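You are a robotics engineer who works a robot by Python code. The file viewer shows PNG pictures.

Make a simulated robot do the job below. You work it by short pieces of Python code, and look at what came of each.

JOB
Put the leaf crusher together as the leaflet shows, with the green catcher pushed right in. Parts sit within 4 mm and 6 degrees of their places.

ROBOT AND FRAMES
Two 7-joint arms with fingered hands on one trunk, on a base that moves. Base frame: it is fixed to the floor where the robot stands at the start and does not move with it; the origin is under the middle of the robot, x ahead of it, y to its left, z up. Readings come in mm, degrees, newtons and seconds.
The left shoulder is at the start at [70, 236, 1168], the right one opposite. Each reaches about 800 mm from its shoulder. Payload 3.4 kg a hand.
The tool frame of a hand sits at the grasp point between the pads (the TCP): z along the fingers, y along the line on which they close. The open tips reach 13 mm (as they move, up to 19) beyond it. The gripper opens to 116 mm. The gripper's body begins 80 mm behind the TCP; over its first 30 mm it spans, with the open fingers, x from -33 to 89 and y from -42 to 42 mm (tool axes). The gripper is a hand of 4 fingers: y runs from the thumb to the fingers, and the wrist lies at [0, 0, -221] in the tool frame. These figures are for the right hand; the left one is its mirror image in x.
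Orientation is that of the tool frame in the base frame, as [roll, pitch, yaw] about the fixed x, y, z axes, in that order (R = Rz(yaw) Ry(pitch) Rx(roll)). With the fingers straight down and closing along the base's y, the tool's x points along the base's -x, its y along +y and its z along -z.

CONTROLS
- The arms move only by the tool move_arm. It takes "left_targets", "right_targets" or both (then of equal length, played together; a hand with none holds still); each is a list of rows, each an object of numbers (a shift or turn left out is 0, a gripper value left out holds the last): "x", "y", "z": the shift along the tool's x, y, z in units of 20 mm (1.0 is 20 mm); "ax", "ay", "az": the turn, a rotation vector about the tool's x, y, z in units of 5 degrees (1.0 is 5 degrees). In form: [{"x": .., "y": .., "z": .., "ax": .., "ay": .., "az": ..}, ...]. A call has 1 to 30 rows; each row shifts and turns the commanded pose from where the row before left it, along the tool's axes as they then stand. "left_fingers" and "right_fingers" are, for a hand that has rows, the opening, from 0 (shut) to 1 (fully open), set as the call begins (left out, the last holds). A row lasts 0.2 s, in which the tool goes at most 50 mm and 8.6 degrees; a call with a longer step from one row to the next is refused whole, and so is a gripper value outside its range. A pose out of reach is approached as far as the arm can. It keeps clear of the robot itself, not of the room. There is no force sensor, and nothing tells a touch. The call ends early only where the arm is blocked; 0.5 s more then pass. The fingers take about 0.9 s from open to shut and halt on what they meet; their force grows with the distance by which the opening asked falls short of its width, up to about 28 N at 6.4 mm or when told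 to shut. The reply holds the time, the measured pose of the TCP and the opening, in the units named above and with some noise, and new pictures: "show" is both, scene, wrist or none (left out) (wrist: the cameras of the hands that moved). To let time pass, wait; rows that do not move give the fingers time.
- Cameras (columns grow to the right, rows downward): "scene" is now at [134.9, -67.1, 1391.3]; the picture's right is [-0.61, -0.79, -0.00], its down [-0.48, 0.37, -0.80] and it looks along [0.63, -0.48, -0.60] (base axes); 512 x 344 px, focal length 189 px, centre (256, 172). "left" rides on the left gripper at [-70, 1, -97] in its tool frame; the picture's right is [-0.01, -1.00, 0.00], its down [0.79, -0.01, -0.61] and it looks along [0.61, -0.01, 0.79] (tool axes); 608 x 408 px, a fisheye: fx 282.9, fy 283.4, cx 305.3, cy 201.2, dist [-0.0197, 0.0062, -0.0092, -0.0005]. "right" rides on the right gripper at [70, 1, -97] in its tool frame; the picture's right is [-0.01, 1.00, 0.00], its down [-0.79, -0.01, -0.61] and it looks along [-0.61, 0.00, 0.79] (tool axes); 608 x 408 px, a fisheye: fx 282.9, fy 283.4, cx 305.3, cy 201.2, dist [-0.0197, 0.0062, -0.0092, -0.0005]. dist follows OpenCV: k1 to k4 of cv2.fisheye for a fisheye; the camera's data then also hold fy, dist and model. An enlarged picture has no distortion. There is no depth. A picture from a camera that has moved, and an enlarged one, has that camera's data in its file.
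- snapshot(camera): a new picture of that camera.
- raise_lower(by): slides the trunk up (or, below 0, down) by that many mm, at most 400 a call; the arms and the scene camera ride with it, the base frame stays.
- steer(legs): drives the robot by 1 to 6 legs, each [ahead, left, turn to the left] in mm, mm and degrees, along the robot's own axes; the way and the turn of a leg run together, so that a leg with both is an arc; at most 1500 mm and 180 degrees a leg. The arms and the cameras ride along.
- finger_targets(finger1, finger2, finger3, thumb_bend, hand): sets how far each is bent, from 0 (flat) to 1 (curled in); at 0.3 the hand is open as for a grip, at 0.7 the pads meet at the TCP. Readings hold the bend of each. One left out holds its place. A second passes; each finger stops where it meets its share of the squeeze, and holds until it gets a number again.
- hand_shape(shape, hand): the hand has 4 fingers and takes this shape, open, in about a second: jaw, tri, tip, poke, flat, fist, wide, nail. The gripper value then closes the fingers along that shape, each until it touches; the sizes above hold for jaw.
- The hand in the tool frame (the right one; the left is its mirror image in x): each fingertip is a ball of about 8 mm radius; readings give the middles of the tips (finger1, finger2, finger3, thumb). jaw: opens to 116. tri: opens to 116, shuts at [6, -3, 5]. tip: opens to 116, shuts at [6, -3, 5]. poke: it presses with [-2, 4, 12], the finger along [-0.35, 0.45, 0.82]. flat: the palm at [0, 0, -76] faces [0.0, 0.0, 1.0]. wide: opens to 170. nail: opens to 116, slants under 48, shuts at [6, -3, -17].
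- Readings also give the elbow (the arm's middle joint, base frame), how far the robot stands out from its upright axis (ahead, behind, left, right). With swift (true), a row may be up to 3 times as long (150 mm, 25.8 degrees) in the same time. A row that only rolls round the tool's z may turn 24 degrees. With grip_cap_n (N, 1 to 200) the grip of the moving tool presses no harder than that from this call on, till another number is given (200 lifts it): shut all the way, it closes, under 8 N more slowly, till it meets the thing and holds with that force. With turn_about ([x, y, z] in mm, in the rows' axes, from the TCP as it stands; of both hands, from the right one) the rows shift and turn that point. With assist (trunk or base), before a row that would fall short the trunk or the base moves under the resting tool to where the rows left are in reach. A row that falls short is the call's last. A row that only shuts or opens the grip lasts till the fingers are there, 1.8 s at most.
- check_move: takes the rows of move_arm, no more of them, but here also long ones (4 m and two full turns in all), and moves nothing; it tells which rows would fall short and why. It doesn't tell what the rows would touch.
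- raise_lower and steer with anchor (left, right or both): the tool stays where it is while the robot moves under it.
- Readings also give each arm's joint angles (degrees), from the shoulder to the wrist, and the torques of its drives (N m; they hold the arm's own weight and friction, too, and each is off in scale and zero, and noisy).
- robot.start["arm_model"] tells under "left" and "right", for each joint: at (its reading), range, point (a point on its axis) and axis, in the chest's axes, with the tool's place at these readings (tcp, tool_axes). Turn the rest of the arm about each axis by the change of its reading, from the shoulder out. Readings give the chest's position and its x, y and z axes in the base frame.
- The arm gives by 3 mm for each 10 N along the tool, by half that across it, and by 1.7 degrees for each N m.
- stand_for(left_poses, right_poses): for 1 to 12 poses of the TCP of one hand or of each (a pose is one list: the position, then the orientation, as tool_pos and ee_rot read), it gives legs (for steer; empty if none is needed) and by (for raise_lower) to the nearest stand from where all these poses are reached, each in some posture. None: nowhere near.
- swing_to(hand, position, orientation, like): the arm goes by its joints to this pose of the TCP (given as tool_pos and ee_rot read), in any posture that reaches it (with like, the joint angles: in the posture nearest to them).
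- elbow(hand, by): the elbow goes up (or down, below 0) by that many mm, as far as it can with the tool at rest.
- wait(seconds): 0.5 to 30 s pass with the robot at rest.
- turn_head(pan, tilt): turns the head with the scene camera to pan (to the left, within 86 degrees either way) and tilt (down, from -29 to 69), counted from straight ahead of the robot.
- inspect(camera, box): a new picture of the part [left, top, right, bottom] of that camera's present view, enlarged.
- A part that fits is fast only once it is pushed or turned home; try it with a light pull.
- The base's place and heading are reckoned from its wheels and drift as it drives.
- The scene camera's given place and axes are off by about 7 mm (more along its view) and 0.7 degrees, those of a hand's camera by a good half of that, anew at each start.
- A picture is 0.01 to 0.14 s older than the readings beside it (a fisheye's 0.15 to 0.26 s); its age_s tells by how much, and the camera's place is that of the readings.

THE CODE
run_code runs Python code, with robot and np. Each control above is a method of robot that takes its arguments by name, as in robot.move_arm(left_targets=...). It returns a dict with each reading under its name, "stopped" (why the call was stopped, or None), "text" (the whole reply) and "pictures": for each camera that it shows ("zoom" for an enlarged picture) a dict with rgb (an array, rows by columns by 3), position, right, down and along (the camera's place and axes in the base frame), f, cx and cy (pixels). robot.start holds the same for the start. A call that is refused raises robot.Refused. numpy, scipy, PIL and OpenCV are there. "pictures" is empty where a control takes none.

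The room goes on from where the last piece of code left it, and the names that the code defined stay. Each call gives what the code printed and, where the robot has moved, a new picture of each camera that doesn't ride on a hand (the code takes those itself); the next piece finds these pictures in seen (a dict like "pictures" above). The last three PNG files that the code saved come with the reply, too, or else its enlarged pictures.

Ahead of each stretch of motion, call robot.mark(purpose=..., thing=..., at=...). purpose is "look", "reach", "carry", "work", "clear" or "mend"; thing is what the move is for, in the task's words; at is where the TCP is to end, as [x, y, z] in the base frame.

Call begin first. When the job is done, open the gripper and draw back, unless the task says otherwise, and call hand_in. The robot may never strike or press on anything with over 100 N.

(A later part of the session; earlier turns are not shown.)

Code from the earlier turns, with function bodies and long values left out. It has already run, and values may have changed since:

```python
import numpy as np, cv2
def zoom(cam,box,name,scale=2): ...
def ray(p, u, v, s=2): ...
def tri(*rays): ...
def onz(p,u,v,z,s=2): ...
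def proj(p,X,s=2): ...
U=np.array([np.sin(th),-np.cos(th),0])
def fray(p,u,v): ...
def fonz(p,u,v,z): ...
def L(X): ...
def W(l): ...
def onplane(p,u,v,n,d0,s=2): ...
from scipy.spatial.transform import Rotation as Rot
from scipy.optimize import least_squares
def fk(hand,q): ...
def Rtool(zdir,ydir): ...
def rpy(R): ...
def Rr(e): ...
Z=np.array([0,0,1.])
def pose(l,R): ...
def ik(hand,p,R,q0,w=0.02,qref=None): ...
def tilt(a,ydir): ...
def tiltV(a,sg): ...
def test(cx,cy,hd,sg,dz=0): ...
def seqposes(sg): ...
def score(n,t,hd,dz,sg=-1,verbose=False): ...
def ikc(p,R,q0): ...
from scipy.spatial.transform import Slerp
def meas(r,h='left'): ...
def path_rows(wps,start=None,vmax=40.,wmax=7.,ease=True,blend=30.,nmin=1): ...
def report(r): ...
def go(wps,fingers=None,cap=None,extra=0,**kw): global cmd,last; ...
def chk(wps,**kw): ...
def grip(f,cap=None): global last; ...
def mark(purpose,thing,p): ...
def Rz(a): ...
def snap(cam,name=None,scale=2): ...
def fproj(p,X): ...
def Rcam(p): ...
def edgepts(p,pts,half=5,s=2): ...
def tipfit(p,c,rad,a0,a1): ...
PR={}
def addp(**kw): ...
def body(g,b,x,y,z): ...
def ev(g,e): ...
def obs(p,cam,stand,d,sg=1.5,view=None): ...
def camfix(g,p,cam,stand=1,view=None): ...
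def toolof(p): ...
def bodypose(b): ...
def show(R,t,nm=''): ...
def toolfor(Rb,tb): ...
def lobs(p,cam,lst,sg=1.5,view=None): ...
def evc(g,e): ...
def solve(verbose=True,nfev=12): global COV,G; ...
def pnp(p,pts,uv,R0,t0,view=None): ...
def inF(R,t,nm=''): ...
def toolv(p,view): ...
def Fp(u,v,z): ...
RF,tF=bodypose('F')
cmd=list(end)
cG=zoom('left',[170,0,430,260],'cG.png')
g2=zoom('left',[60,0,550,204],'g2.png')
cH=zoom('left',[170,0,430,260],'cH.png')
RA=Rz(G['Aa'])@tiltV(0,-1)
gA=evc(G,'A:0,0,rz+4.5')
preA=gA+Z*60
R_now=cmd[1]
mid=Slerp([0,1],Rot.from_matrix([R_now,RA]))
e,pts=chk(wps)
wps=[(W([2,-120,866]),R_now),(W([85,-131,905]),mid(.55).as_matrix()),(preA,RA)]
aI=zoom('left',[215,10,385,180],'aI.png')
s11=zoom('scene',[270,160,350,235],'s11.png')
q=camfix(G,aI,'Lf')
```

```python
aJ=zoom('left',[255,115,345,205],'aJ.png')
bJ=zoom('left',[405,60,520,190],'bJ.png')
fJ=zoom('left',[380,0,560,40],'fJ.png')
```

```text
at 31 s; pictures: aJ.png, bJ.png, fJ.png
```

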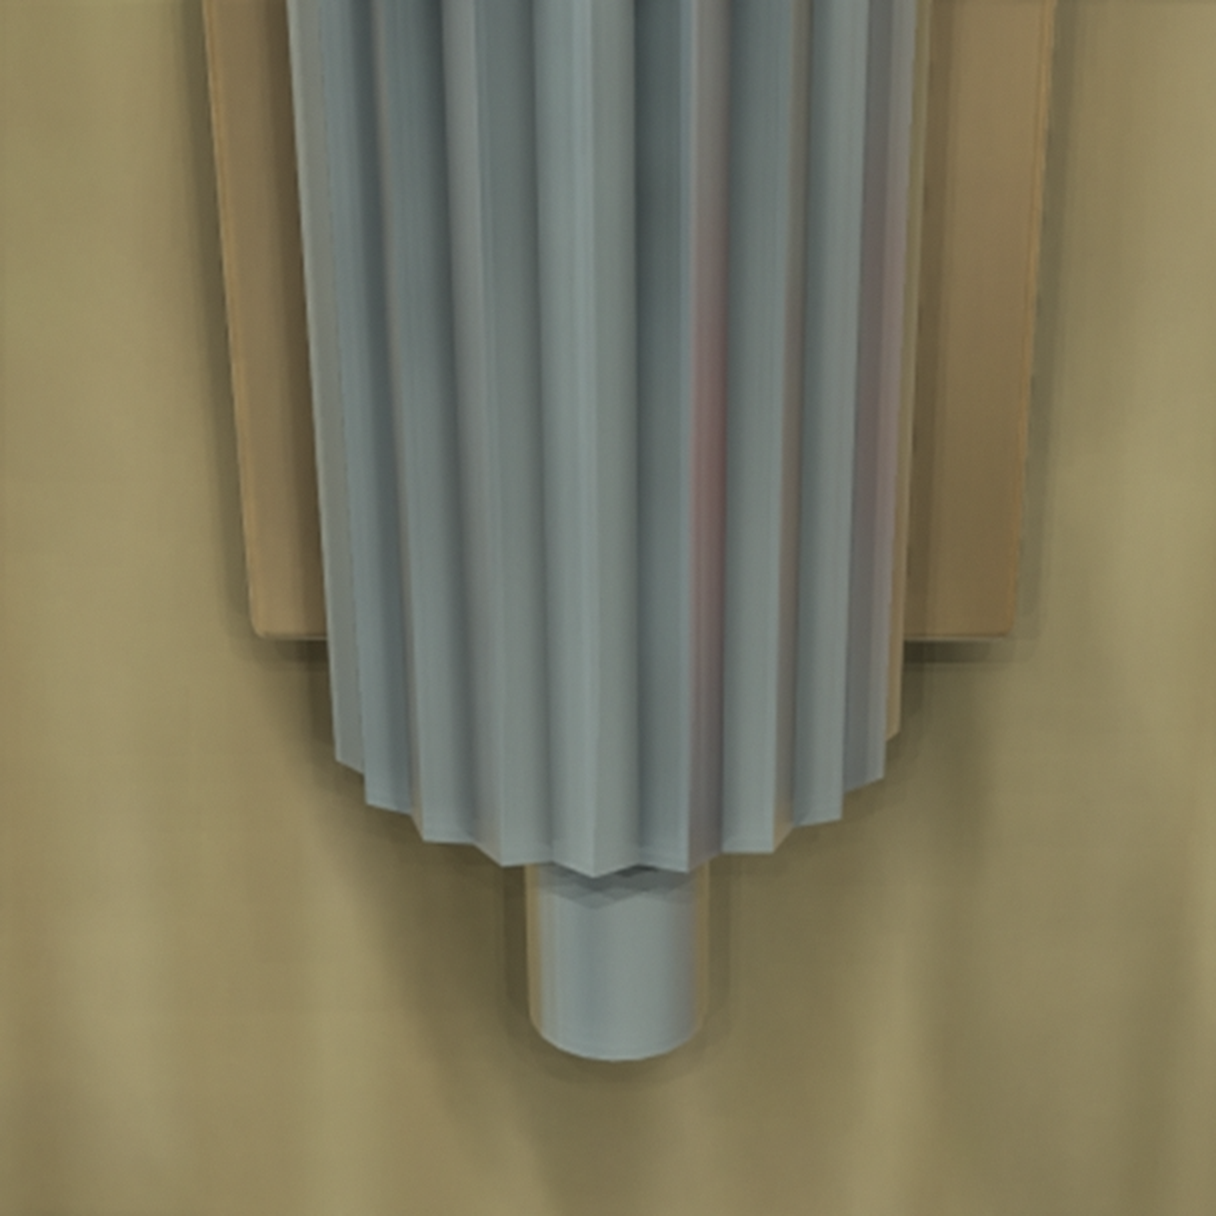

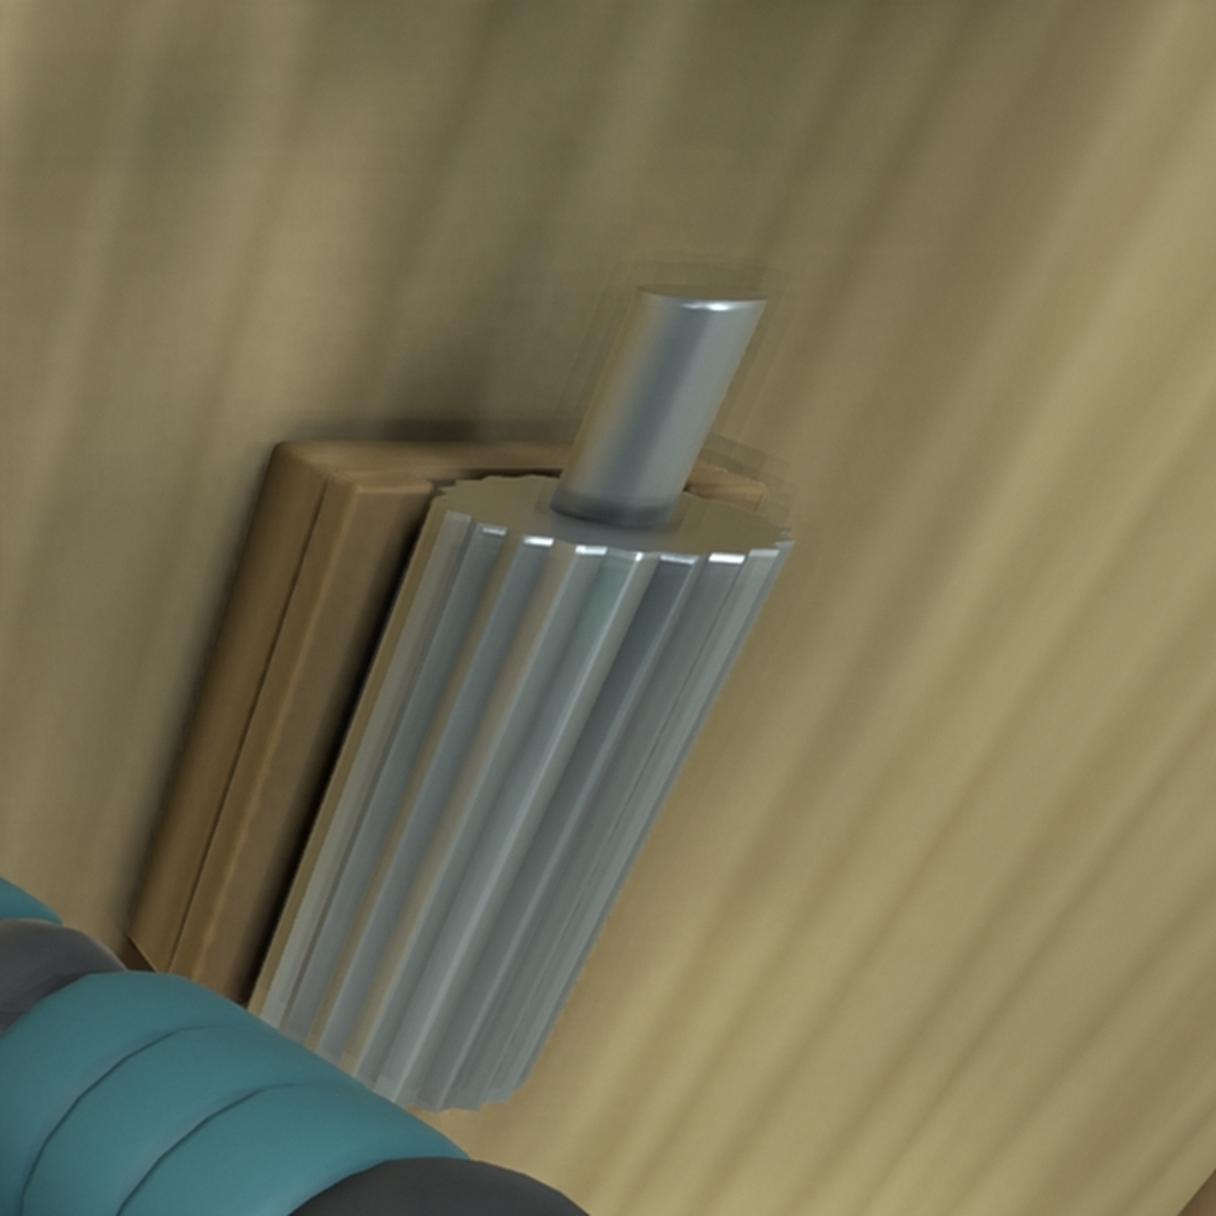

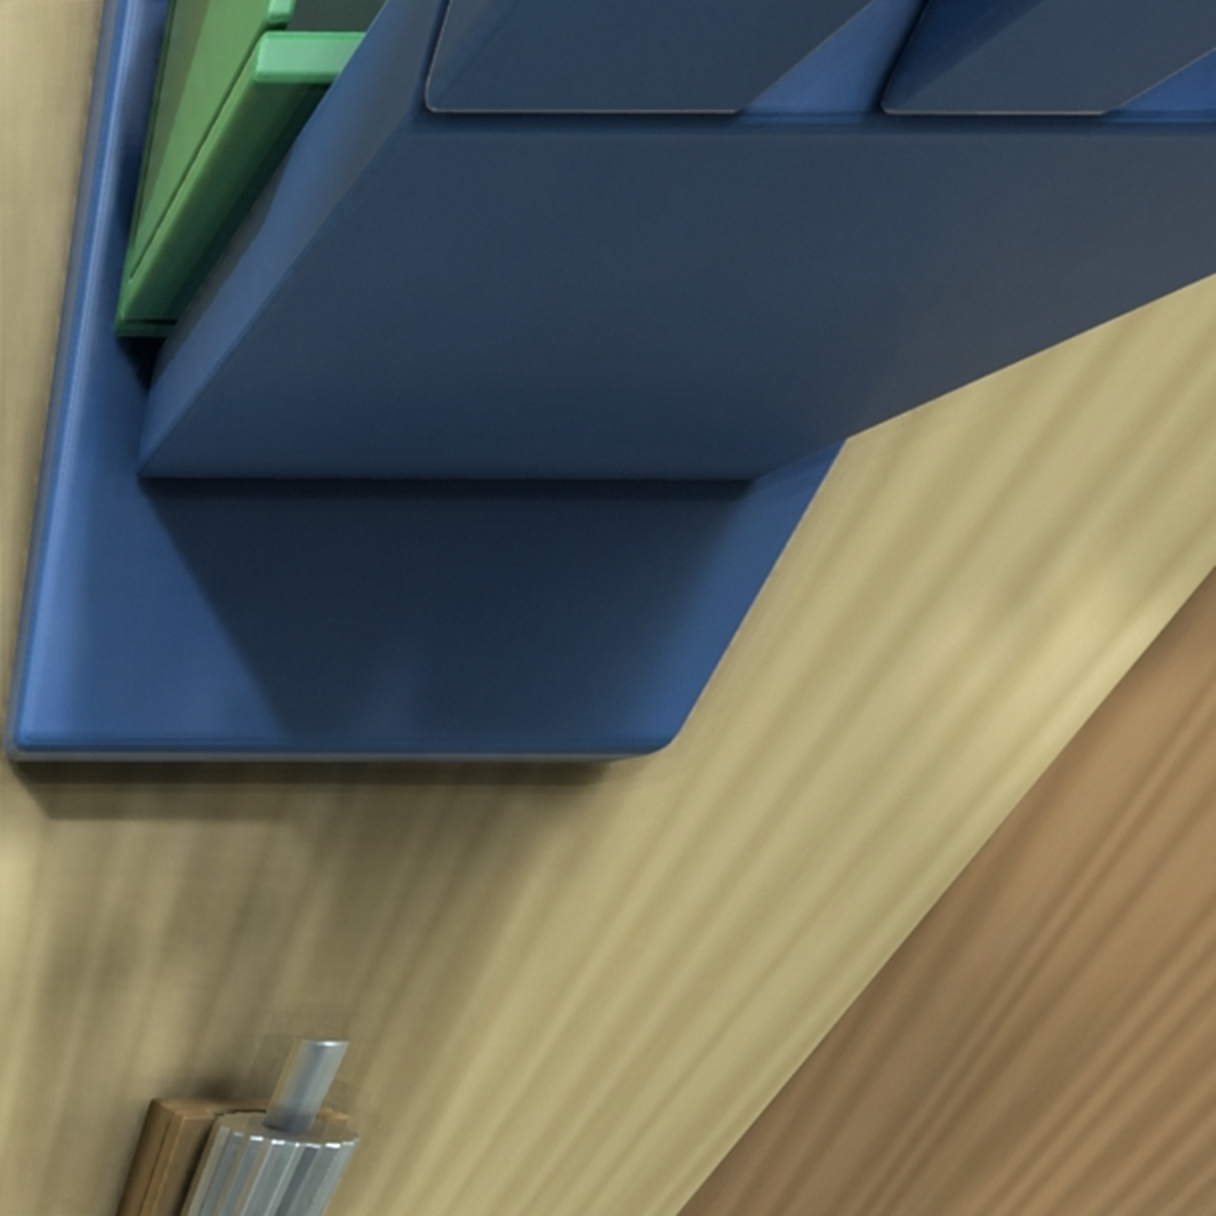

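```python
for k in PR:
    if k.startswith('w_') and k[-2]!='r': PR[k][1]=1.1
    elif k.startswith('w_'): PR[k][1]=0.12
addp(ra=(5,1),rb=(15.5,2))
obs(aI,'Lf',1,{'A:-al,0,rz':(613,427),'A:-bl,0,rz':(615,638),'A:-bl,-0.8,rz+rb':(607,679)},2,view='w_I')
obs(aJ,'Lf',1,{'A:al,0,rz+ra-.2':(616,1061),'A:bl,-1.1,rz+rb':(594,878)},3,view='w_I')
lobs(aI,'Lf',[('A:-al,-ra,rz','A:al,-ra,rz',(561,450)),('A:-al,ra,rz','A:al,ra,rz',(666,450)),('A:-al,-rb,rz+1.4','A:al,-rb,rz+1.4',(468,655)),('A:-al,rb,rz+1.4','A:al,rb,rz+1.4',(763,655)),('A:-al,-rb,rz+1.4','A:al,-rb,rz+1.4',(498,1140))],2,view='w_I')
lobs(aJ,'Lf',[('A:-al,-ra,rz','A:al,-ra,rz',(529,980)),('A:-al,ra,rz','A:al,ra,rz',(706,980)),('A:-al,-rb,rz+1.4','A:al,-rb,rz+1.4',(334,750)),('A:-al,rb,rz+1.4','A:al,rb,rz+1.4',(900,720))],4,view='w_I')
obs(bJ,'Lf',1,{'B:-al,0,rz':(704,295),'B:-bl,0,rz':(614,514)},2.5,view='w_I')
lobs(bJ,'Lf',[('B:-al,-rb*.86,rz-rb*.5','B:al,-rb*.86,rz-rb*.5',(430,508)),('B:-al,-rb*.86,rz-rb*.5','B:al,-rb*.86,rz-rb*.5',(250,1000)),('B:-al,rb*.77,rz+rb*.64','B:al,rb*.77,rz+rb*.64',(790,552)),('B:-al,rb*.77,rz+rb*.64','B:al,rb*.77,rz+rb*.64',(527,1080))],4,view='w_I')
obs(fJ,'Lf',1,{'F:wo,-wc,pt':(138,477),'F:wo,wc,pt':(752,480),'F:wo-.3,-wc+.3,h1':(420,120),'F:wo-.3,-s1+.3,h1':(876,117),'F:pa-.4,-pb+.4,pt-.4':(18,745)},3,view='w_I')
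lobs(fJ,'Lf',[('F:-pa,pb-.4,pt-.4','F:pa,pb-.4,pt-.4',(840,450)),('F:-pa,pb-.4,pt-.4','F:pa,pb-.4,pt-.4',(685,725)),('F:wo-.3,wc-.3,pt','F:wo-.3,wc-.3,h1',(1200,279)),('F:pa,-pb,.6','F:pa,pb,.6',(300,762))],2.5,view='w_I')
obs(s11,'S',1,{'A:-al,0,rz':(304,438),'A:al,0,rz':(581,514)},2,view='w_s11')
solve()
```

```text
big Rr None F:-wi,bv,pt (633, 672) [4.6 5.1]
big Rr None C:cw,-cl,ch (866, 399) [-5.3 -2.4]
lines [ 1.1  0.6 -0.7 -0.2 -1.2 -0.9  0.3  0.7 -0.5  0.6  1.9 -2.   0.5 -0.5
 -0.5  0.3 -0.5  0.7  0.9 -0.4 -0.2  0.9  1.1  0.3 -1.7 -1.3  0.8  1.
  0.1 -0.1 -1.  -0.7  0.2  0.1 -1.7  0.6 -0.3  0.  -0.9 -0.6  0.1 -0.2
  1.2  0.8 -0.2  0.5 -0.4  0.4 -1.5 -1.1  1.1  0.1  0.2  0.2 -0.2  0.4
  0.4  0.3  0.4  0.1 -0.1  0.8  0.4  0.3 -0.1  1.3  0.2 -0.   1. ]
tips [ 0.2 -0.6  0.7  1.2  0.7  0.7  0.1 -0.7]
St0 4.25±1.75; Sr0 -0.04±0.11; St1 -0.39±1.56; Sr1 -0.55±0.15; St2 11.72±2.15; Sr2 -0.13±0.11; Rrt0 2.48±1.48; Rrr0 -0.02±0.09; Rrt1 2.19±1.25; Rrr1 0.20±0.13; Rrt2 3.26±1.55; Rrr2 -0.28±0.14; Lft0 2.71±0.26; Lfr0 -0.02±0.10; Lft1 1.66±0.29; Lfr1 -0.10±0.08; Lft2 -3.74±0.45; Lfr2 0.02±0.12; ox 0.82±1.36; oy -3.30±1.58; oa 0.04±0.12; zm 810.30±0.92; Fu -1.94±0.55; Fv -3.91±0.55; Fa 1.10±0.13; pa 74.00±0.27; pb 64.08±0.28; pt 13.45±0.35; wi 31.31±0.12; wo 42.62±0.16; wc 51.56±0.21; h1 76.30±0.42; h2 110.57±0.47; s1 10.39±0.16; s2 22.00±0.16; hp 122.28±0.55; bv 45.76±1.17; bh 58.50±0.59; Cu -219.95±0.79; Cv -77.85±0.67; Ca -8.51±0.15; cw 29.16±0.12; cl 51.55±0.21; ch 39.65±0.35; Hu -193.64±0.94; Hv 52.72±1.03; Ha 1.13±0.22; hw 52.77±0.27; hd 29.52±0.25; hh 53.39±0.61; hpw 46.80±0.29; hpd 27.79±0.33; hpt 3.10±0.67; hho 36.95±0.44; Au 170.13±0.78; Av -110.96±0.60; Aa 1.20±0.15; Bu 167.62±0.87; Bv 9.23±0.74; Ba 0.99±0.35; rz 27.76±0.51; al 48.04±0.20; bl 29.55±0.16; Du -0.67±0.53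; Dv -52.78±0.53; Da 1.01±0.21; Eu -1.02±0.56; Ev -10.80±0.56; Ea 1.18±0.22; ra 4.95±0.10; rb 14.90±0.10
{'w_b2': [np.float64(0.2), np.float64(-0.2), np.float64(-0.2)], 'w_c3': [np.float64(-0.2), np.float64(0.1), np.float64(0.4)], 'w_A': [np.float64(1.0), np.float64(-0.2), np.float64(0.3)], 'w_B': [np.float64(-0.2), np.float64(1.4), np.float64(1.7)], 'w_D': [np.float64(1.3), np.float64(-0.6), np.float64(-0.9)], 'w_E': [np.float64(-0.0), np.float64(0.9), np.float64(-0.1)], 'w_F': [np.float64(1.3), np.float64(-0.9), np.float64(-0.5)], 'w_G': [np.float64(-0.2), np.float64(-1.0), np.float64(-0.6)], 'w_I': [np.float64(-1.5), np.float64(0.1), np.float64(0.1)], 'w_s11': [np.float64(0.1), np.float64(0.0), np.float64(0.1)]}
at 31 s; pictures: none, as the robot has not moved
```

```python
tp,tR=toolv(aI,'w_I');cmd=[tp,tR]
RA=Rz(G['Aa'])@tiltV(0,-1)
gA=evc(G,'A:0,0,rz+4.3')
mark("reach","plain roller",gA)
r=go([(gA,RA)],vmax=20)
aK=zoom('left',[190,70,410,290],'aK.png')
s12=zoom('scene',[280,190,325,230],'s12.png')
print(L(toolof(aK)[0]))
```

```text
t 32.9 stopped None | local [ 170.6 -111.3  841.8] cmd [ 170.1 -111.   842.4] | rot err [-0.3 -0.2 -0. ]
open 50.4 tips [[-19.2, 34.1, 5.1], [19.3, 33.9, 5.2], [18.6, -33.1, 5.0], [-17.5, -32.3, 5.5]] bend [0.52, 0.52, 0.53, 0.53]
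q [74.9, 27.5, -88.6, 91.0, -104.2, 84.7, 76.7] tau [12.21, 0.99, 5.92, 1.25, -0.14, 0.0, 0.0] elbow [-111.7 -223.  1101.6] chest [177.7, -237.2, 1167.6]
[ 170.7 -111.1  842.7]
at 33 s; pictures: scene, aK.png, s12.png
```

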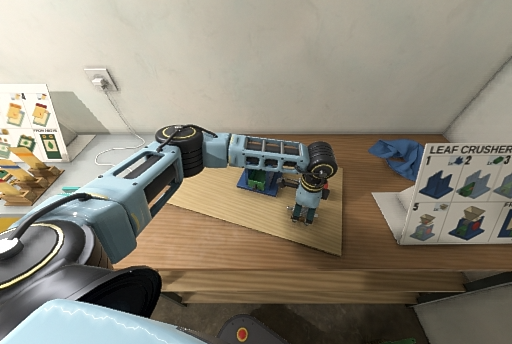

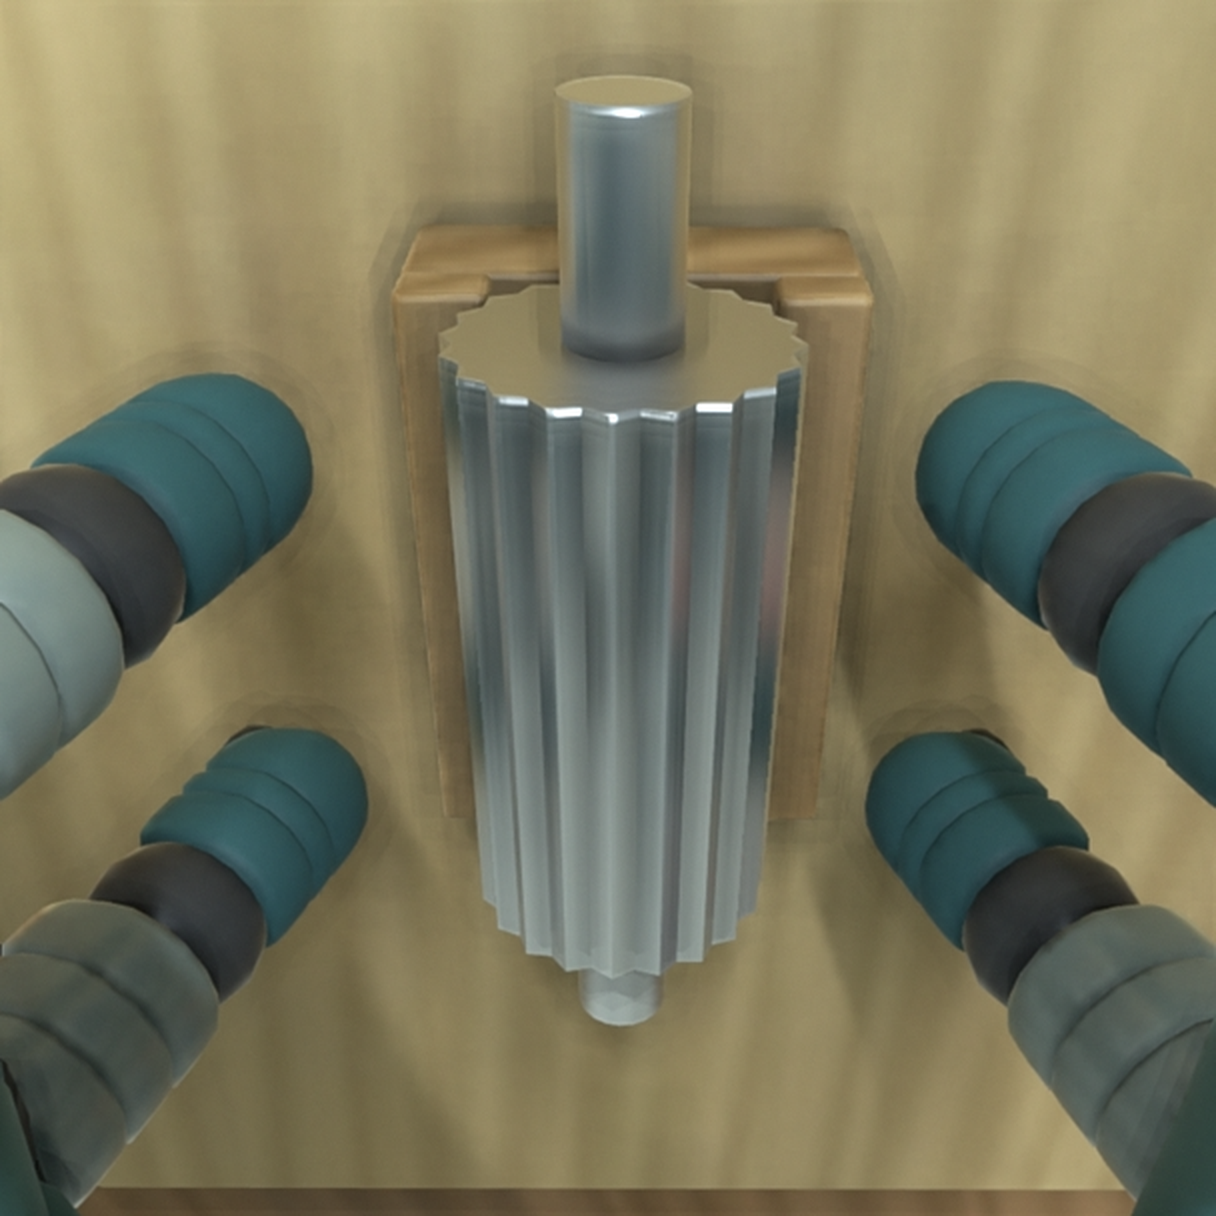

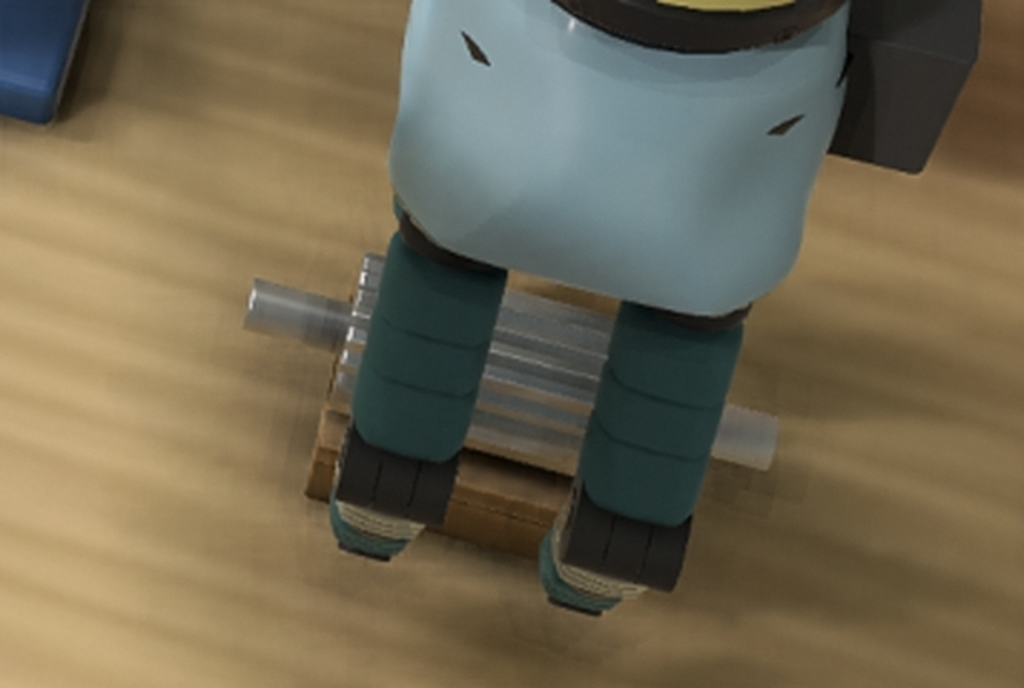

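```python
def rollerfit(p,view,cen,axl,tops,sil,c0,d0,g=None):
    """cen: [(s,(u,v))]; tops: [(s,r,(u,v))] only along-axis coordinate is used; sil: [(r,(u,v))]"""
    q=camfix(G,p,'Lf',1,view);o=q['position']
    e1=np.cross(d0,Z);e1/=np.linalg.norm(e1);e2=np.cross(d0,e1)
    def get(x):
        d=d0+x[3]*e1+x[4]*e2;return c0+x[:3],d/np.linalg.norm(d)
    def res(x):
        c,d=get(x);out=[]
        up=o-c;up-=d*(up@d);up/=np.linalg.norm(up)
        for s,uv in cen: out+=list(proj(q,c+d*s)-uv)
        for s,r_,uv in tops:
            a=proj(q,c+d*s+up*r_);b=proj(q,c+d*(s+1)+up*r_);t=(b-a)/np.linalg.norm(b-a);out.append((a-uv)@t)
        for r_,uv in sil:
            _,dr=ray(q,*uv);n=np.cross(dr,d);n/=np.linalg.norm(n)
            out.append((abs((c-o)@n)-r_)*2*q['f']/((c-o)@q['along']))
        return np.array(out)
    s=least_squares(res,np.zeros(5),x_scale=[1,1,1,.01,.01]);c,d=get(s.x);return c,d,s.fun
al,bl,ra,rbd=G['al'],G['bl'],G['ra'],G['rb']
c,d,f=rollerfit(aK,None,[(-al,(624,92)),(-bl,(623,342))],None,[(-bl,rbd,(612,419)),(bl,rbd,(612,978)),(al,ra-.2,(621,1025))],[(ra,(556,110)),(ra,(691,110)),(ra,(561,320)),(ra,(686,320)),(rbd,(440,370)),(rbd,(807,375)),(rbd,(483,890)),(rbd,(762,880))],evc(G,'A:0,0,rz'),U)
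tp,tR=toolof(aK);print(f,'in tool',(tR.T@(c-tp)).round(2).tolist(),(tR.T@d).round(4).tolist(),L(c))
```

```text
[-0.1  0.9  0.4 -1.3 -0.2  1.5 -0.9 -0.1 -0.6  0.4  0.5 -0.5  0.5  0.3
  0.1] in tool [-0.43, -0.37, 5.88] [1.0, 0.002, 0.0032] [ 170.3 -110.7  836.8]
at 33 s; pictures: none, as the robot has not moved
```

```python
q=camfix(G,aK,'Lf')
b=onz(q,630,229,G['zm']-1);print(L(b))
for uv in [(403,275),(395,298),(873,302),(485,298)]: print(L(onplane(q,*uv,U,b@U)))
print(L(tp))
```

```text
[ 140.3 -110.8  809.3]
[ 140.3 -130.7  824. ]
[ 140.3 -130.6  829.8]
[140.3 -89.8 827.6]
[ 140.3 -123.1  829.2]
[ 170.7 -111.1  842.7]
at 33 s; pictures: none, as the robot has not moved
```

```python
rows,end,pts=path_rows([(cmd[0]-Z*0.5-U*0.4,cmd[1])],ease=False)
r=robot.move_arm(left_targets=rows+[dict(x=0.)]*3,left_fingers=0,grip_cap_n=20);last=r;cmd=list(end);report(r)
aL=zoom('left',[190,70,410,290],'aL.png')
```

```text
t 34.5 stopped None | local [ 168.7 -109.6  841.6] cmd [ 169.7 -111.   841.9] | rot err [-0.3 -0.3 -0. ]
open 25.2 tips [[-18.9, 20.0, 3.4], [18.5, 20.6, 4.1], [19.6, -20.3, 3.9], [-18.0, -19.5, 4.0]] bend [0.62, 0.62, 0.62, 0.61]
q [74.9, 27.7, -88.6, 91.0, -104.3, 84.6, 76.6] tau [11.59, -0.07, 5.32, 1.63, 0.49, 0.27, 0.03] elbow [-113.8 -220.6 1101.5] chest [178.0, -237.6, 1167.6]
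at 35 s; pictures: scene, aL.png
```

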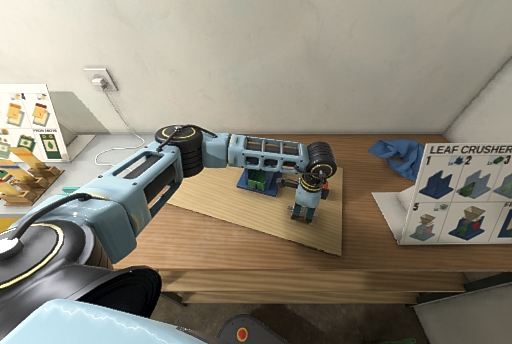

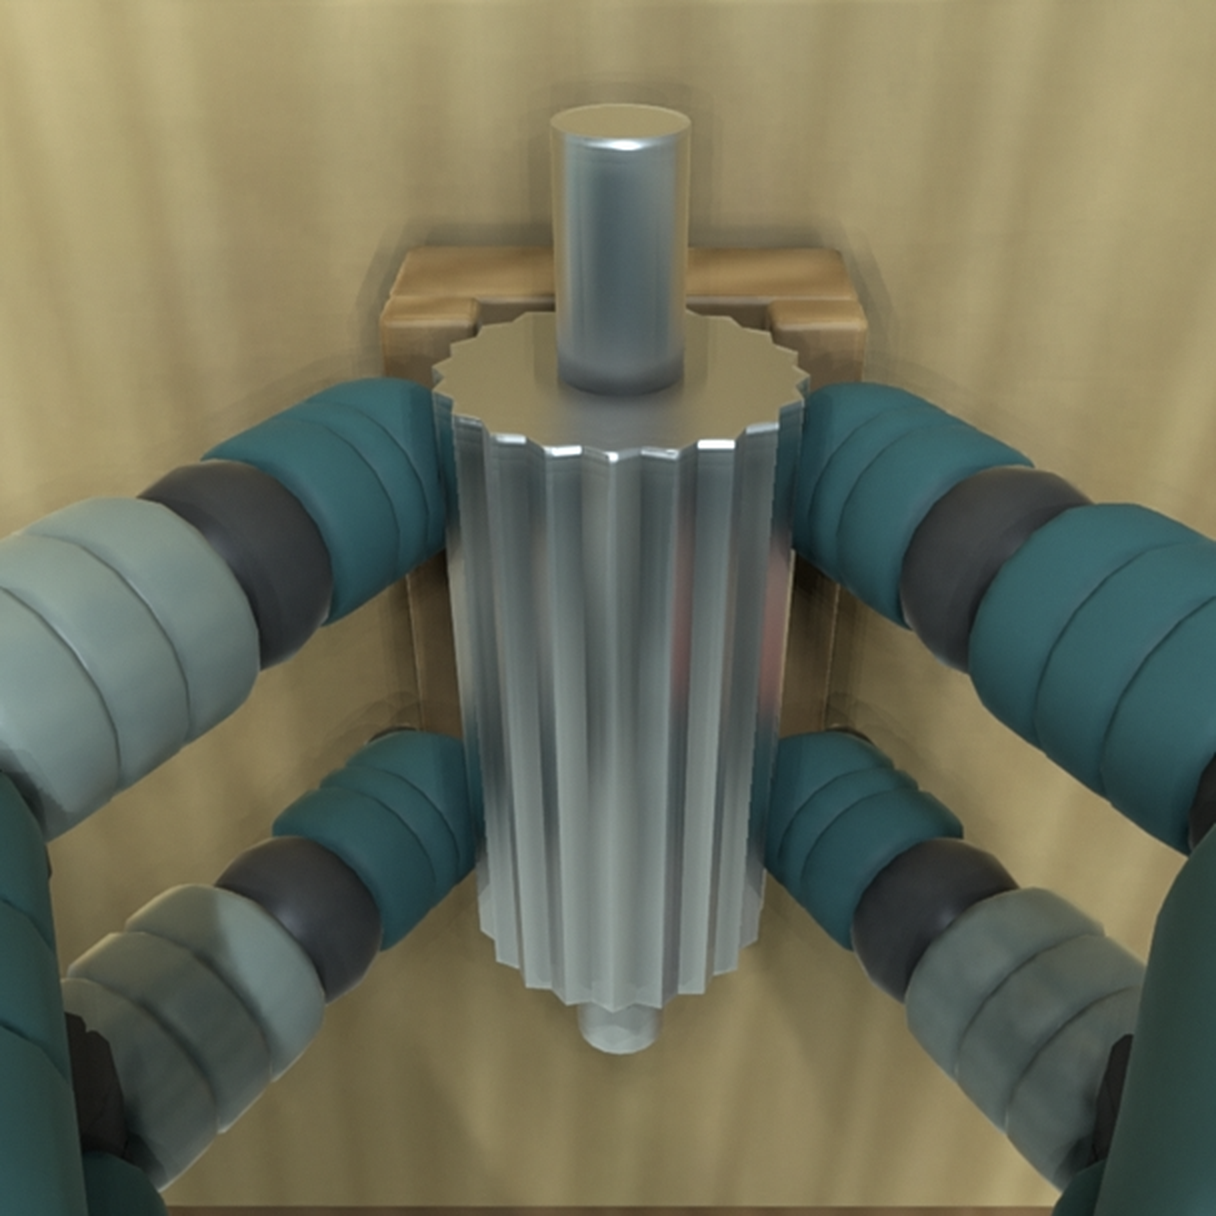

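```python
c,d,f=rollerfit(aL,None,[(-al,(621,122)),(-bl,(620,375))],None,[(-bl,rbd,(611,457)),(bl,rbd,(611,1011)),(al,ra-.2,(619,1054))],[(ra,(552,140)),(ra,(690,140)),(ra,(557,350)),(ra,(685,350)),(rbd,(434,400)),(rbd,(808,400)),(rbd,(479,920)),(rbd,(763,910))],evc(G,'A:0,0,rz'),U)
tp,tR=toolof(aL);cin=tR.T@(c-tp);din=tR.T@d;print(f,'in tool',cin.round(2).tolist(),din.round(4).tolist(),L(c))
def rollertool(cpos,tiltdeg,dvec=None):
    RF,tF=bodypose('F');dvec=RF[:,0] if dvec is None else dvec
    R=Rz(G['Fa'])@tiltV(tiltdeg,-1)
    ax=np.cross(R@din,dvec);R=Rot.from_rotvec(ax).as_matrix()@R
    return cpos-R@cin,R
sv=(G['s1']+G['s2'])/2
w0=(cmd[0]+Z*35,cmd[1])
w1=rollertool(W([140,-70,950]),0)
w2=rollertool(Fp(40,8,152),0)
w3=rollertool(Fp(0,sv,131),0)
e,pts=chk([w0,w1,w2,w3],vmax=32);print(np.array(pts))
```

```text
[-0.   1.5  0.9 -2.6 -0.   2.2 -1.  -0.4 -0.3  0.6  0.8 -0.7  0.   1.
  1.1] in tool [0.82, -0.21, 2.56] [1.0, 0.0015, 0.0083] [ 168.9 -109.4  839.8]
12 rows every row is in reach
left fingertips at the last pose, as now bent (base frame): [[743.0, -463.0, 939.0], [720.0, -494.0, 939.0], [752.0, -518.0, 940.0], [774.0, -488.0, 939.0]]
[[ 169.7 -111.   855.4]
 [ 169.7 -110.9  879.5]
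 [ 164.5 -103.2  909.2]
 [ 153.3  -87.5  936.8]
 [ 139.8  -70.9  952.3]
 [ 122.8  -53.6  957.1]
 [ 100.   -33.2  960.9]
 [  74.   -13.7  963.4]
 [  47.6    0.9  964.7]
 [  22.6    8.3  960.8]
 [   4.7   11.4  949.3]
 [  -3.1   12.1  943.9]]
at 35 s; pictures: scene
```

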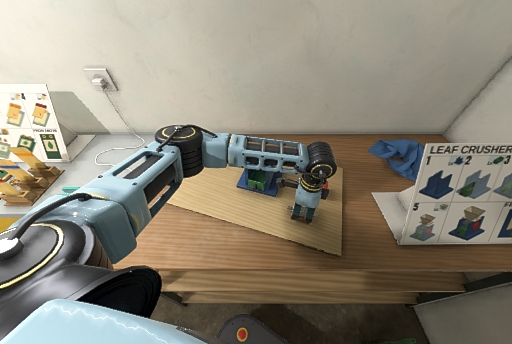

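```python
mark("carry","plain roller",rollertool(Fp(0,sv,G['h1']+5),0)[0])
r=go([w0,w1,w2,w3],vmax=32)
aM=zoom('left',[190,70,410,290],'aM.png')
aM2=zoom('left',[150,0,450,300],'aM2.png')
s13=zoom('scene',[235,135,295,200],'s13.png')
print(L(toolof(aM)[0]))
```

```text
t 37.5 stopped None | local [ -6.5  12.7 942.6] cmd [ -3.1  12.1 943.9] | rot err [ 0.  -0.3  0. ]
open 25.3 tips [[-18.9, 20.0, 3.4], [18.5, 20.6, 4.1], [19.3, -18.8, 4.0], [-17.5, -19.2, 3.9]] bend [0.62, 0.62, 0.62, 0.61]
q [84.0, 44.4, -80.3, 75.9, -96.0, 93.7, 43.6] tau [13.48, 1.51, 6.27, 0.48, -0.14, -0.04, -0.02] elbow [-185.1 -243.1 1149.2] chest [178.8, -237.9, 1168.4]
[ -6.5  11.6 941.5]
at 37 s; pictures: scene, aM.png, aM2.png, s13.png
```

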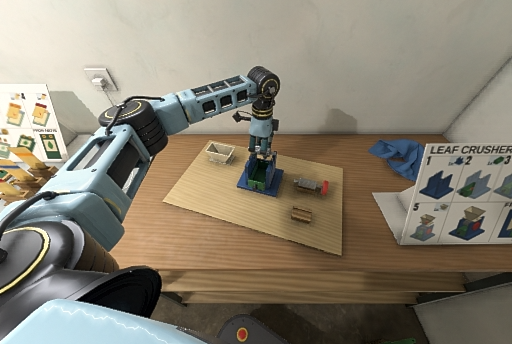

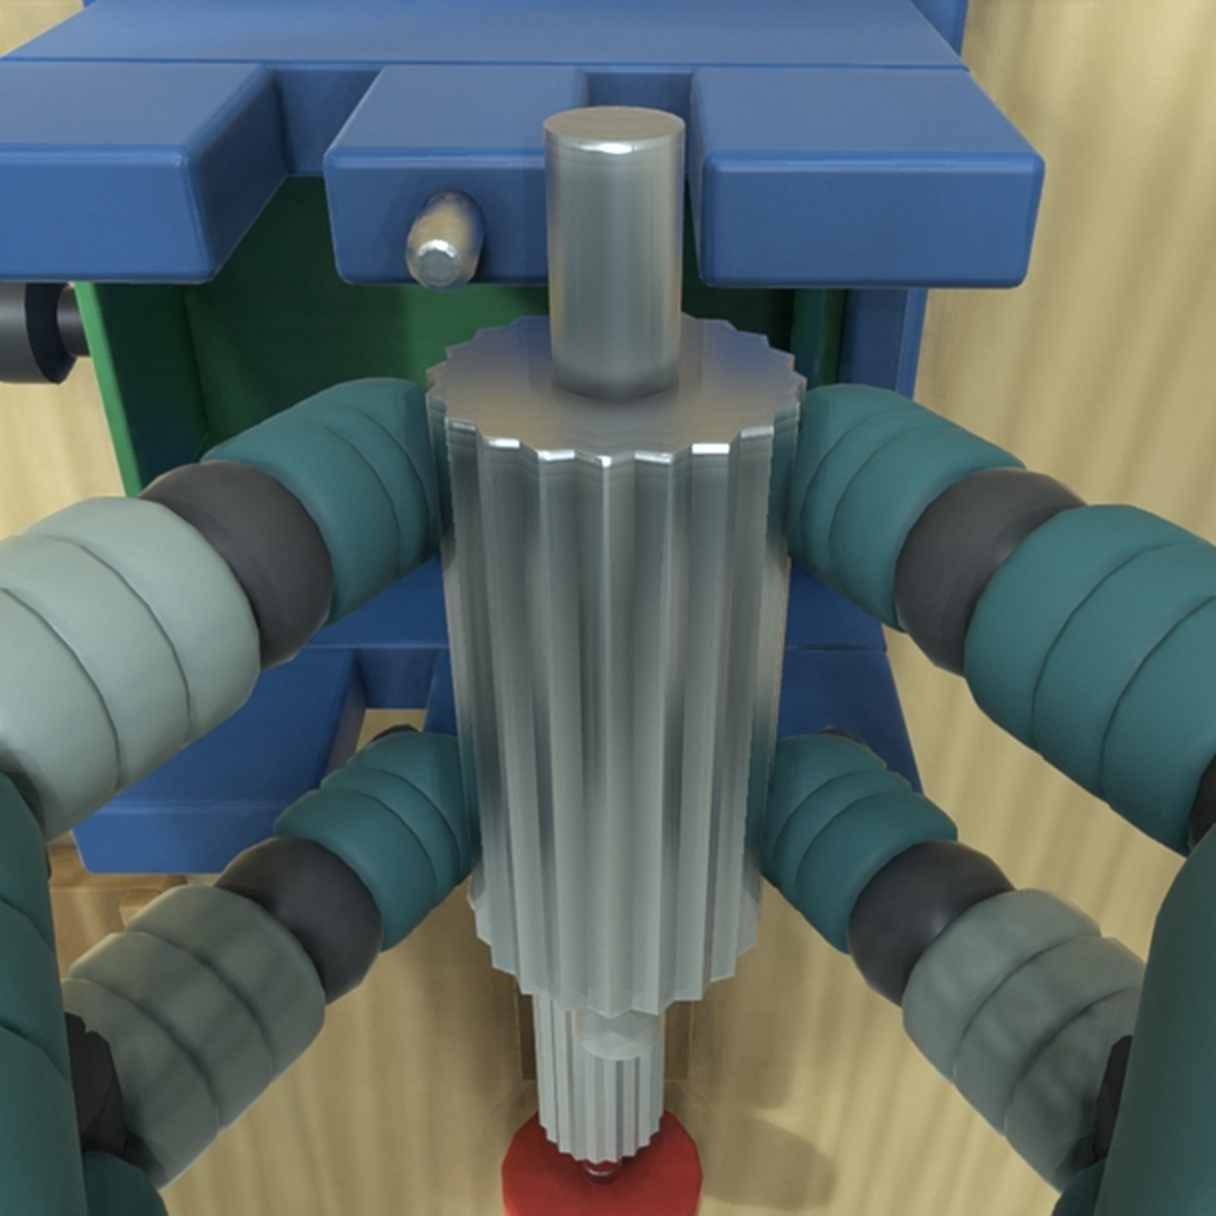

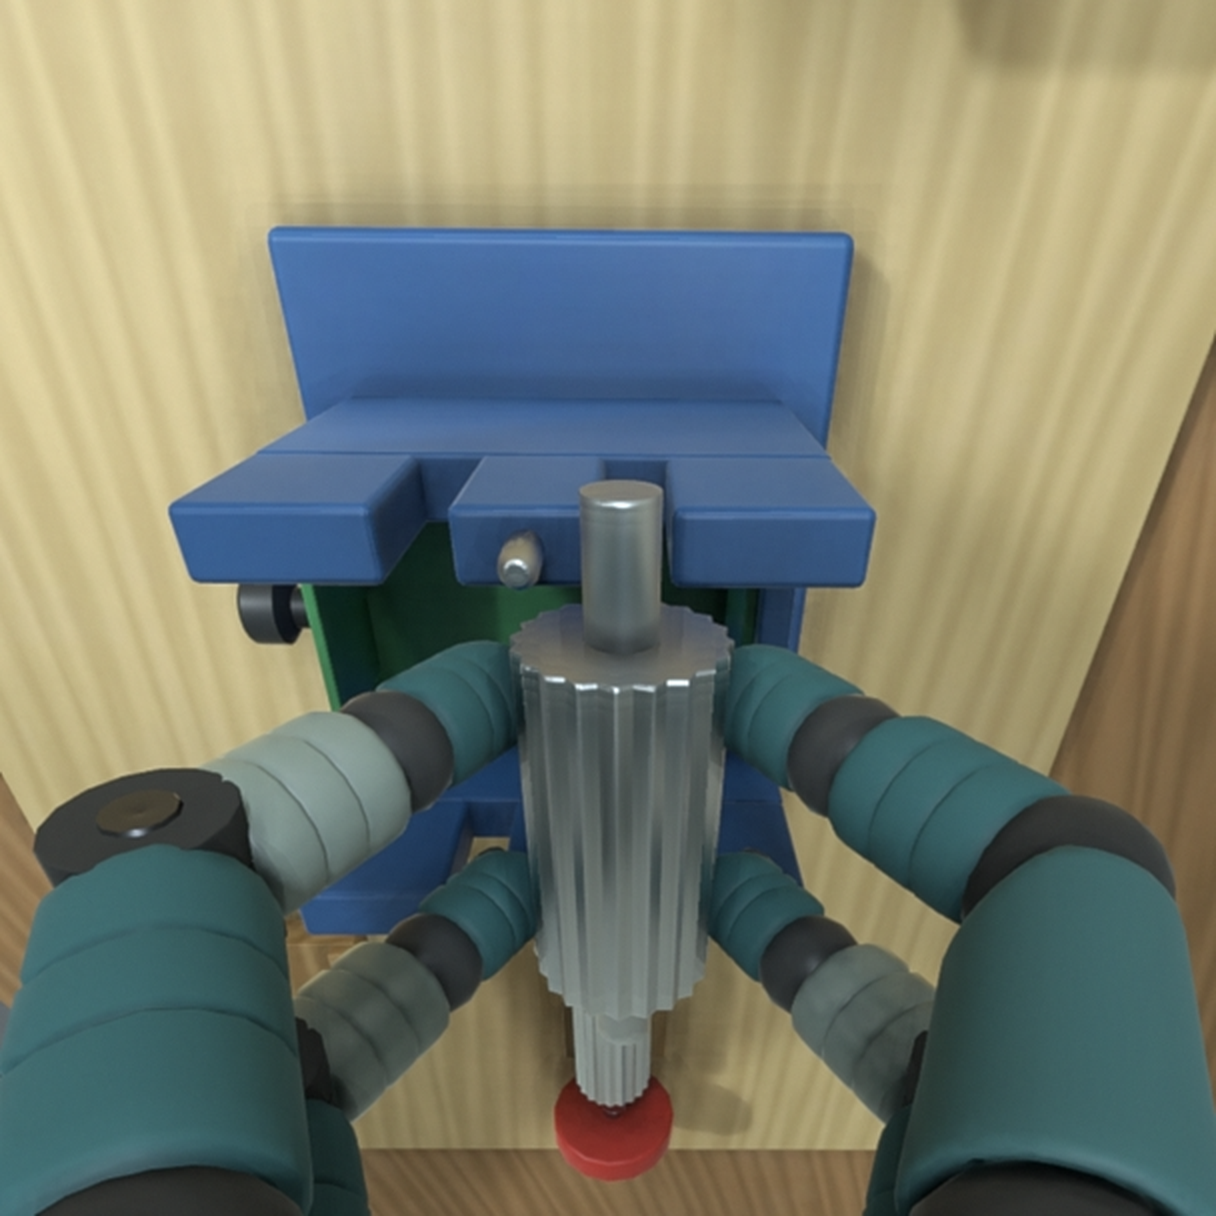

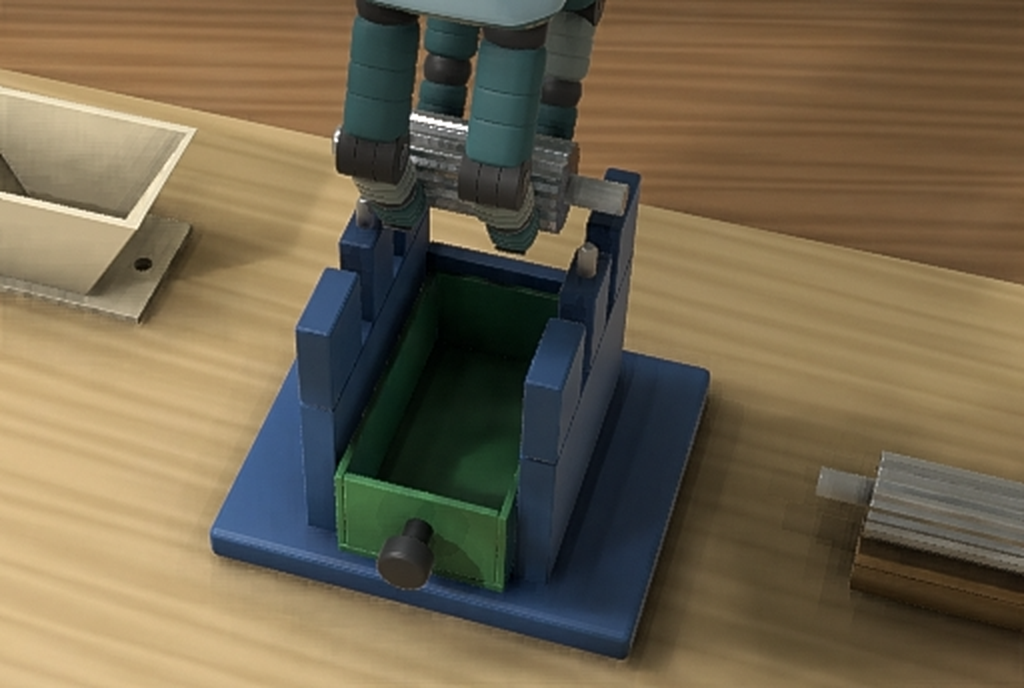

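```python
def ln(a,b,*uvs): return [(a,b,uv) for uv in uvs]
def vline(u,z): return (f'F:{u},-wc,{z}',f'F:{u},wc,{z}')
def uline(v,z): return (f'F:-wo,{v},{z}',f'F:wo,{v},{z}')
def zline(u,v): return (f'F:{u},{v},pt',f'F:{u},{v},h2')
lobs(aM,'Lf',ln(*vline('-wi-.2','h2-.2'),(100,283),(380,285),(850,288))+ln(*vline('-wo+.3','h2-.3'),(100,153),(450,156),(850,160))+ln(*vline('-wo+.2','h1'),(100,61),(480,66),(850,69))
 +ln(*uline('wc-.2','h2-.2'),(1043,180),(1029,270))+ln(*uline('s2','h2-1'),(701,180),(699,265))+ln(*uline('-s1+.15','h2-.15'),(326,175),(337,265))+ln(*uline('-s2-.3','h2-.3'),(189,180),(203,260))
 +ln(*vline('wi+.2','h1'),(320,647),(420,648),(850,650))+ln(*vline('wo-.2','h2-.2'),(110,872),(210,873))+ln(*zline('wi+.2','wc-.2'),(890,662),(917,780))+ln(*vline('wo-.2','h1-.2'),(395,709))+ln(*zline('-wo+.2','wc-.2'),(920,10),(1030,142)),2,view='w_M')
obs(aM,'Lf',1,{'F:-(wi+wo)/2,0,hp':(438,264),'F:-wo+.3,s1-.3,h1':(586,70),'F:-wo+.3,s2+.3,h1':(695,71),'F:-wo+.3,-s1+.3,h1':(385,67),'F:-wo+.3,-s2-.3,h1':(270,66)},2.5,view='w_M')
lobs(aM2,'Lf',ln('F:-pa,-pb,pt-1','F:-pa,pb,pt-1',(290,227),(835,234))+ln('F:-pa,-pb+.2,pt-.2','F:pa,-pb+.2,pt-.2',(270,250),(303,405))+ln('F:-pa,pb-.2,pt-.2','F:pa,pb-.2,pt-.2',(852,255),(828,430))+ln(*uline('-wc+.2','h2-.2'),(171,520),(187,572))+ln(*vline('-wo','pt'),(400,398),(750,403)),1.5,view='w_M')
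solve()
def rin(c,d,nm='roller'):
    RF,tF=bodypose('F');a=RF.T@(c-tF);b=RF.T@d;print(nm,'in frame',a.round(2).tolist(),'yaw',round(np.degrees(b[1]),2),'pitch',round(np.degrees(b[2]),2),'| slot v',round((G['s1']+G['s2'])/2,2),'seat z',round(G['h1']+5,2))
al,bl,ra,rbd=G['al'],G['bl'],G['ra'],G['rb']
c,d,f=rollerfit(aM,'w_M',[(-al,(615,125)),(-bl,(615,379))],None,[(-bl,rbd,(605,462)),(bl,rbd,(611,1019)),(al,ra-.2,(619,1061))],[(ra,(545,140)),(ra,(684,140)),(ra,(552,350)),(ra,(680,350)),(rbd,(427,400)),(rbd,(805,400)),(rbd,(470,900)),(rbd,(762,900))],Fp(0,16,130),U)
rin(c,d);print(f)
tp,tR=toolv(aM,'w_M');cin=tR.T@(c-tp);din=tR.T@d;print(cin,din.round(4).tolist())
q=camfix(G,s13,'S');print(proj(q,c+d*al),proj(q,evc(G,'F:(wi+wo)/2,0,hp')),proj(q,c-d*al))
```

```text
big Rr None F:-wi,bv,pt (633, 672) [4.6 4.9]
big Rr None C:cw,-cl,ch (866, 399) [-5.5 -2.4]
lines [ 1.2  0.7 -0.7 -0.2 -1.  -0.7  0.5  0.8 -0.5  0.5  1.9 -2.2  0.7 -0.3
 -0.4  0.1 -0.7  1.   1.3 -0.2 -0.3  0.8  1.   0.2 -1.6 -1.1  0.9  1.
  0.  -0.  -0.9 -0.6  0.3  0.2 -1.6  0.5 -0.3  0.  -0.8 -0.5  0.  -0.2
  1.4  1.1 -0.1  0.4 -0.5  0.3 -1.3 -0.9  1.   0.1  0.2  0.3 -0.2  0.4
  0.4  0.3  0.5  0.1 -0.1  0.7  0.4  0.3 -0.1  1.3  0.1 -0.1  0.9  1.6
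  1.3  0.7 -0.  -0.2 -0.1 -1.  -0.4 -0.8 -0.2 -1.4  1.   0.5  0.2  0.5
  0.5  1.  -0.   0.1 -0.5 -0.9 -0.7 -0.6  0.8 -0.5 -1.  -0.1 -0.8 -0.3
 -0.3  0.1  0.9  0.6 -1.2 -0.4  1.6  2.5]
tips [ 0.1 -1.2  0.6  0.8  0.8  0.9  0.7 -0.5]
St0 4.96±1.74; Sr0 -0.07±0.10; St1 -0.78±1.49; Sr1 -0.66±0.15; St2 11.59±1.89; Sr2 -0.23±0.10; Rrt0 2.10±1.46; Rrr0 0.02±0.09; Rrt1 2.63±1.20; Rrr1 0.27±0.12; Rrt2 3.50±1.38; Rrr2 -0.40±0.13; Lft0 2.59±0.24; Lfr0 -0.11±0.08; Lft1 1.50±0.26; Lfr1 -0.07±0.07; Lft2 -3.54±0.45; Lfr2 -0.13±0.10; ox 0.32±1.34; oy -3.40±1.55; oa 0.04±0.12; zm 809.28±0.84; Fu -2.68±0.41; Fv -3.54±0.40; Fa 1.25±0.11; pa 74.17±0.23; pb 64.10±0.22; pt 13.51±0.34; wi 31.29±0.10; wo 42.67±0.13; wc 51.64±0.16; h1 76.58±0.39; h2 110.92±0.44; s1 10.63±0.10; s2 22.09±0.10; hp 122.50±0.50; bv 45.85±1.15; bh 58.69±0.57; Cu -220.80±0.65; Cv -78.12±0.61; Ca -8.36±0.14; cw 29.21±0.11; cl 51.62±0.19; ch 39.79±0.33; Hu -194.80±0.80; Hv 52.73±0.91; Ha 1.27±0.21; hw 52.84±0.26; hd 29.55±0.24; hh 53.46±0.60; hpw 46.87±0.28; hpd 27.83±0.32; hpt 3.09±0.66; hho 37.01±0.44; Au 169.96±0.69; Av -110.38±0.50; Aa 1.35±0.14; Bu 167.12±0.73; Bv 9.96±0.61; Ba 1.19±0.34; rz 28.07±0.50; al 48.14±0.19; bl 29.62±0.15; Du -1.28±0.43; Dv -52.43±0.44; Da 1.16±0.20; Eu -1.73±0.44; Ev -10.45±0.44; Ea 1.33±0.21; ra 4.97±0.10; rb 14.92±0.10
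{'w_b2': [np.float64(0.2), np.float64(-0.1), np.float64(-0.3)], 'w_c3': [np.float64(-0.3), np.float64(0.1), np.float64(0.4)], 'w_A': [np.float64(1.1), np.float64(0.4), np.float64(0.1)], 'w_B': [np.float64(0.0), np.float64(2.1), np.float64(1.3)], 'w_D': [np.float64(1.7), np.float64(-0.5), np.float64(-1.2)], 'w_E': [np.float64(0.5), np.float64(1.0), np.float64(-0.5)], 'w_F': [np.float64(1.7), np.float64(-0.9), np.float64(-0.7)], 'w_G': [np.float64(0.3), np.float64(-0.8), np.float64(-1.0)], 'w_I': [np.float64(-0.7), np.float64(0.1), np.float64(-0.1)], 'w_s11': [np.float64(0.1), np.float64(0.0), np.float64(0.1)], 'w_M': [np.float64(-0.5), np.float64(-0.3), np.float64(0.7)]}
roller in frame [-1.75, 14.74, 131.17] yaw -0.05 pitch 0.04 | slot v 16.36 seat z 81.58
[ 0.2  1.   0.6 -2.4  0.2  2.2 -0.6 -0.1 -1.  -0.4  0.5 -0.9  0.5  2.5
  2.1]
[1.1 0.3 1.9] [1.0, -0.0004, 0.0055]
[628.9 201.1] [586.4 245.8] [340.1 140.6]
at 37 s; pictures: none, as the robot has not moved
```

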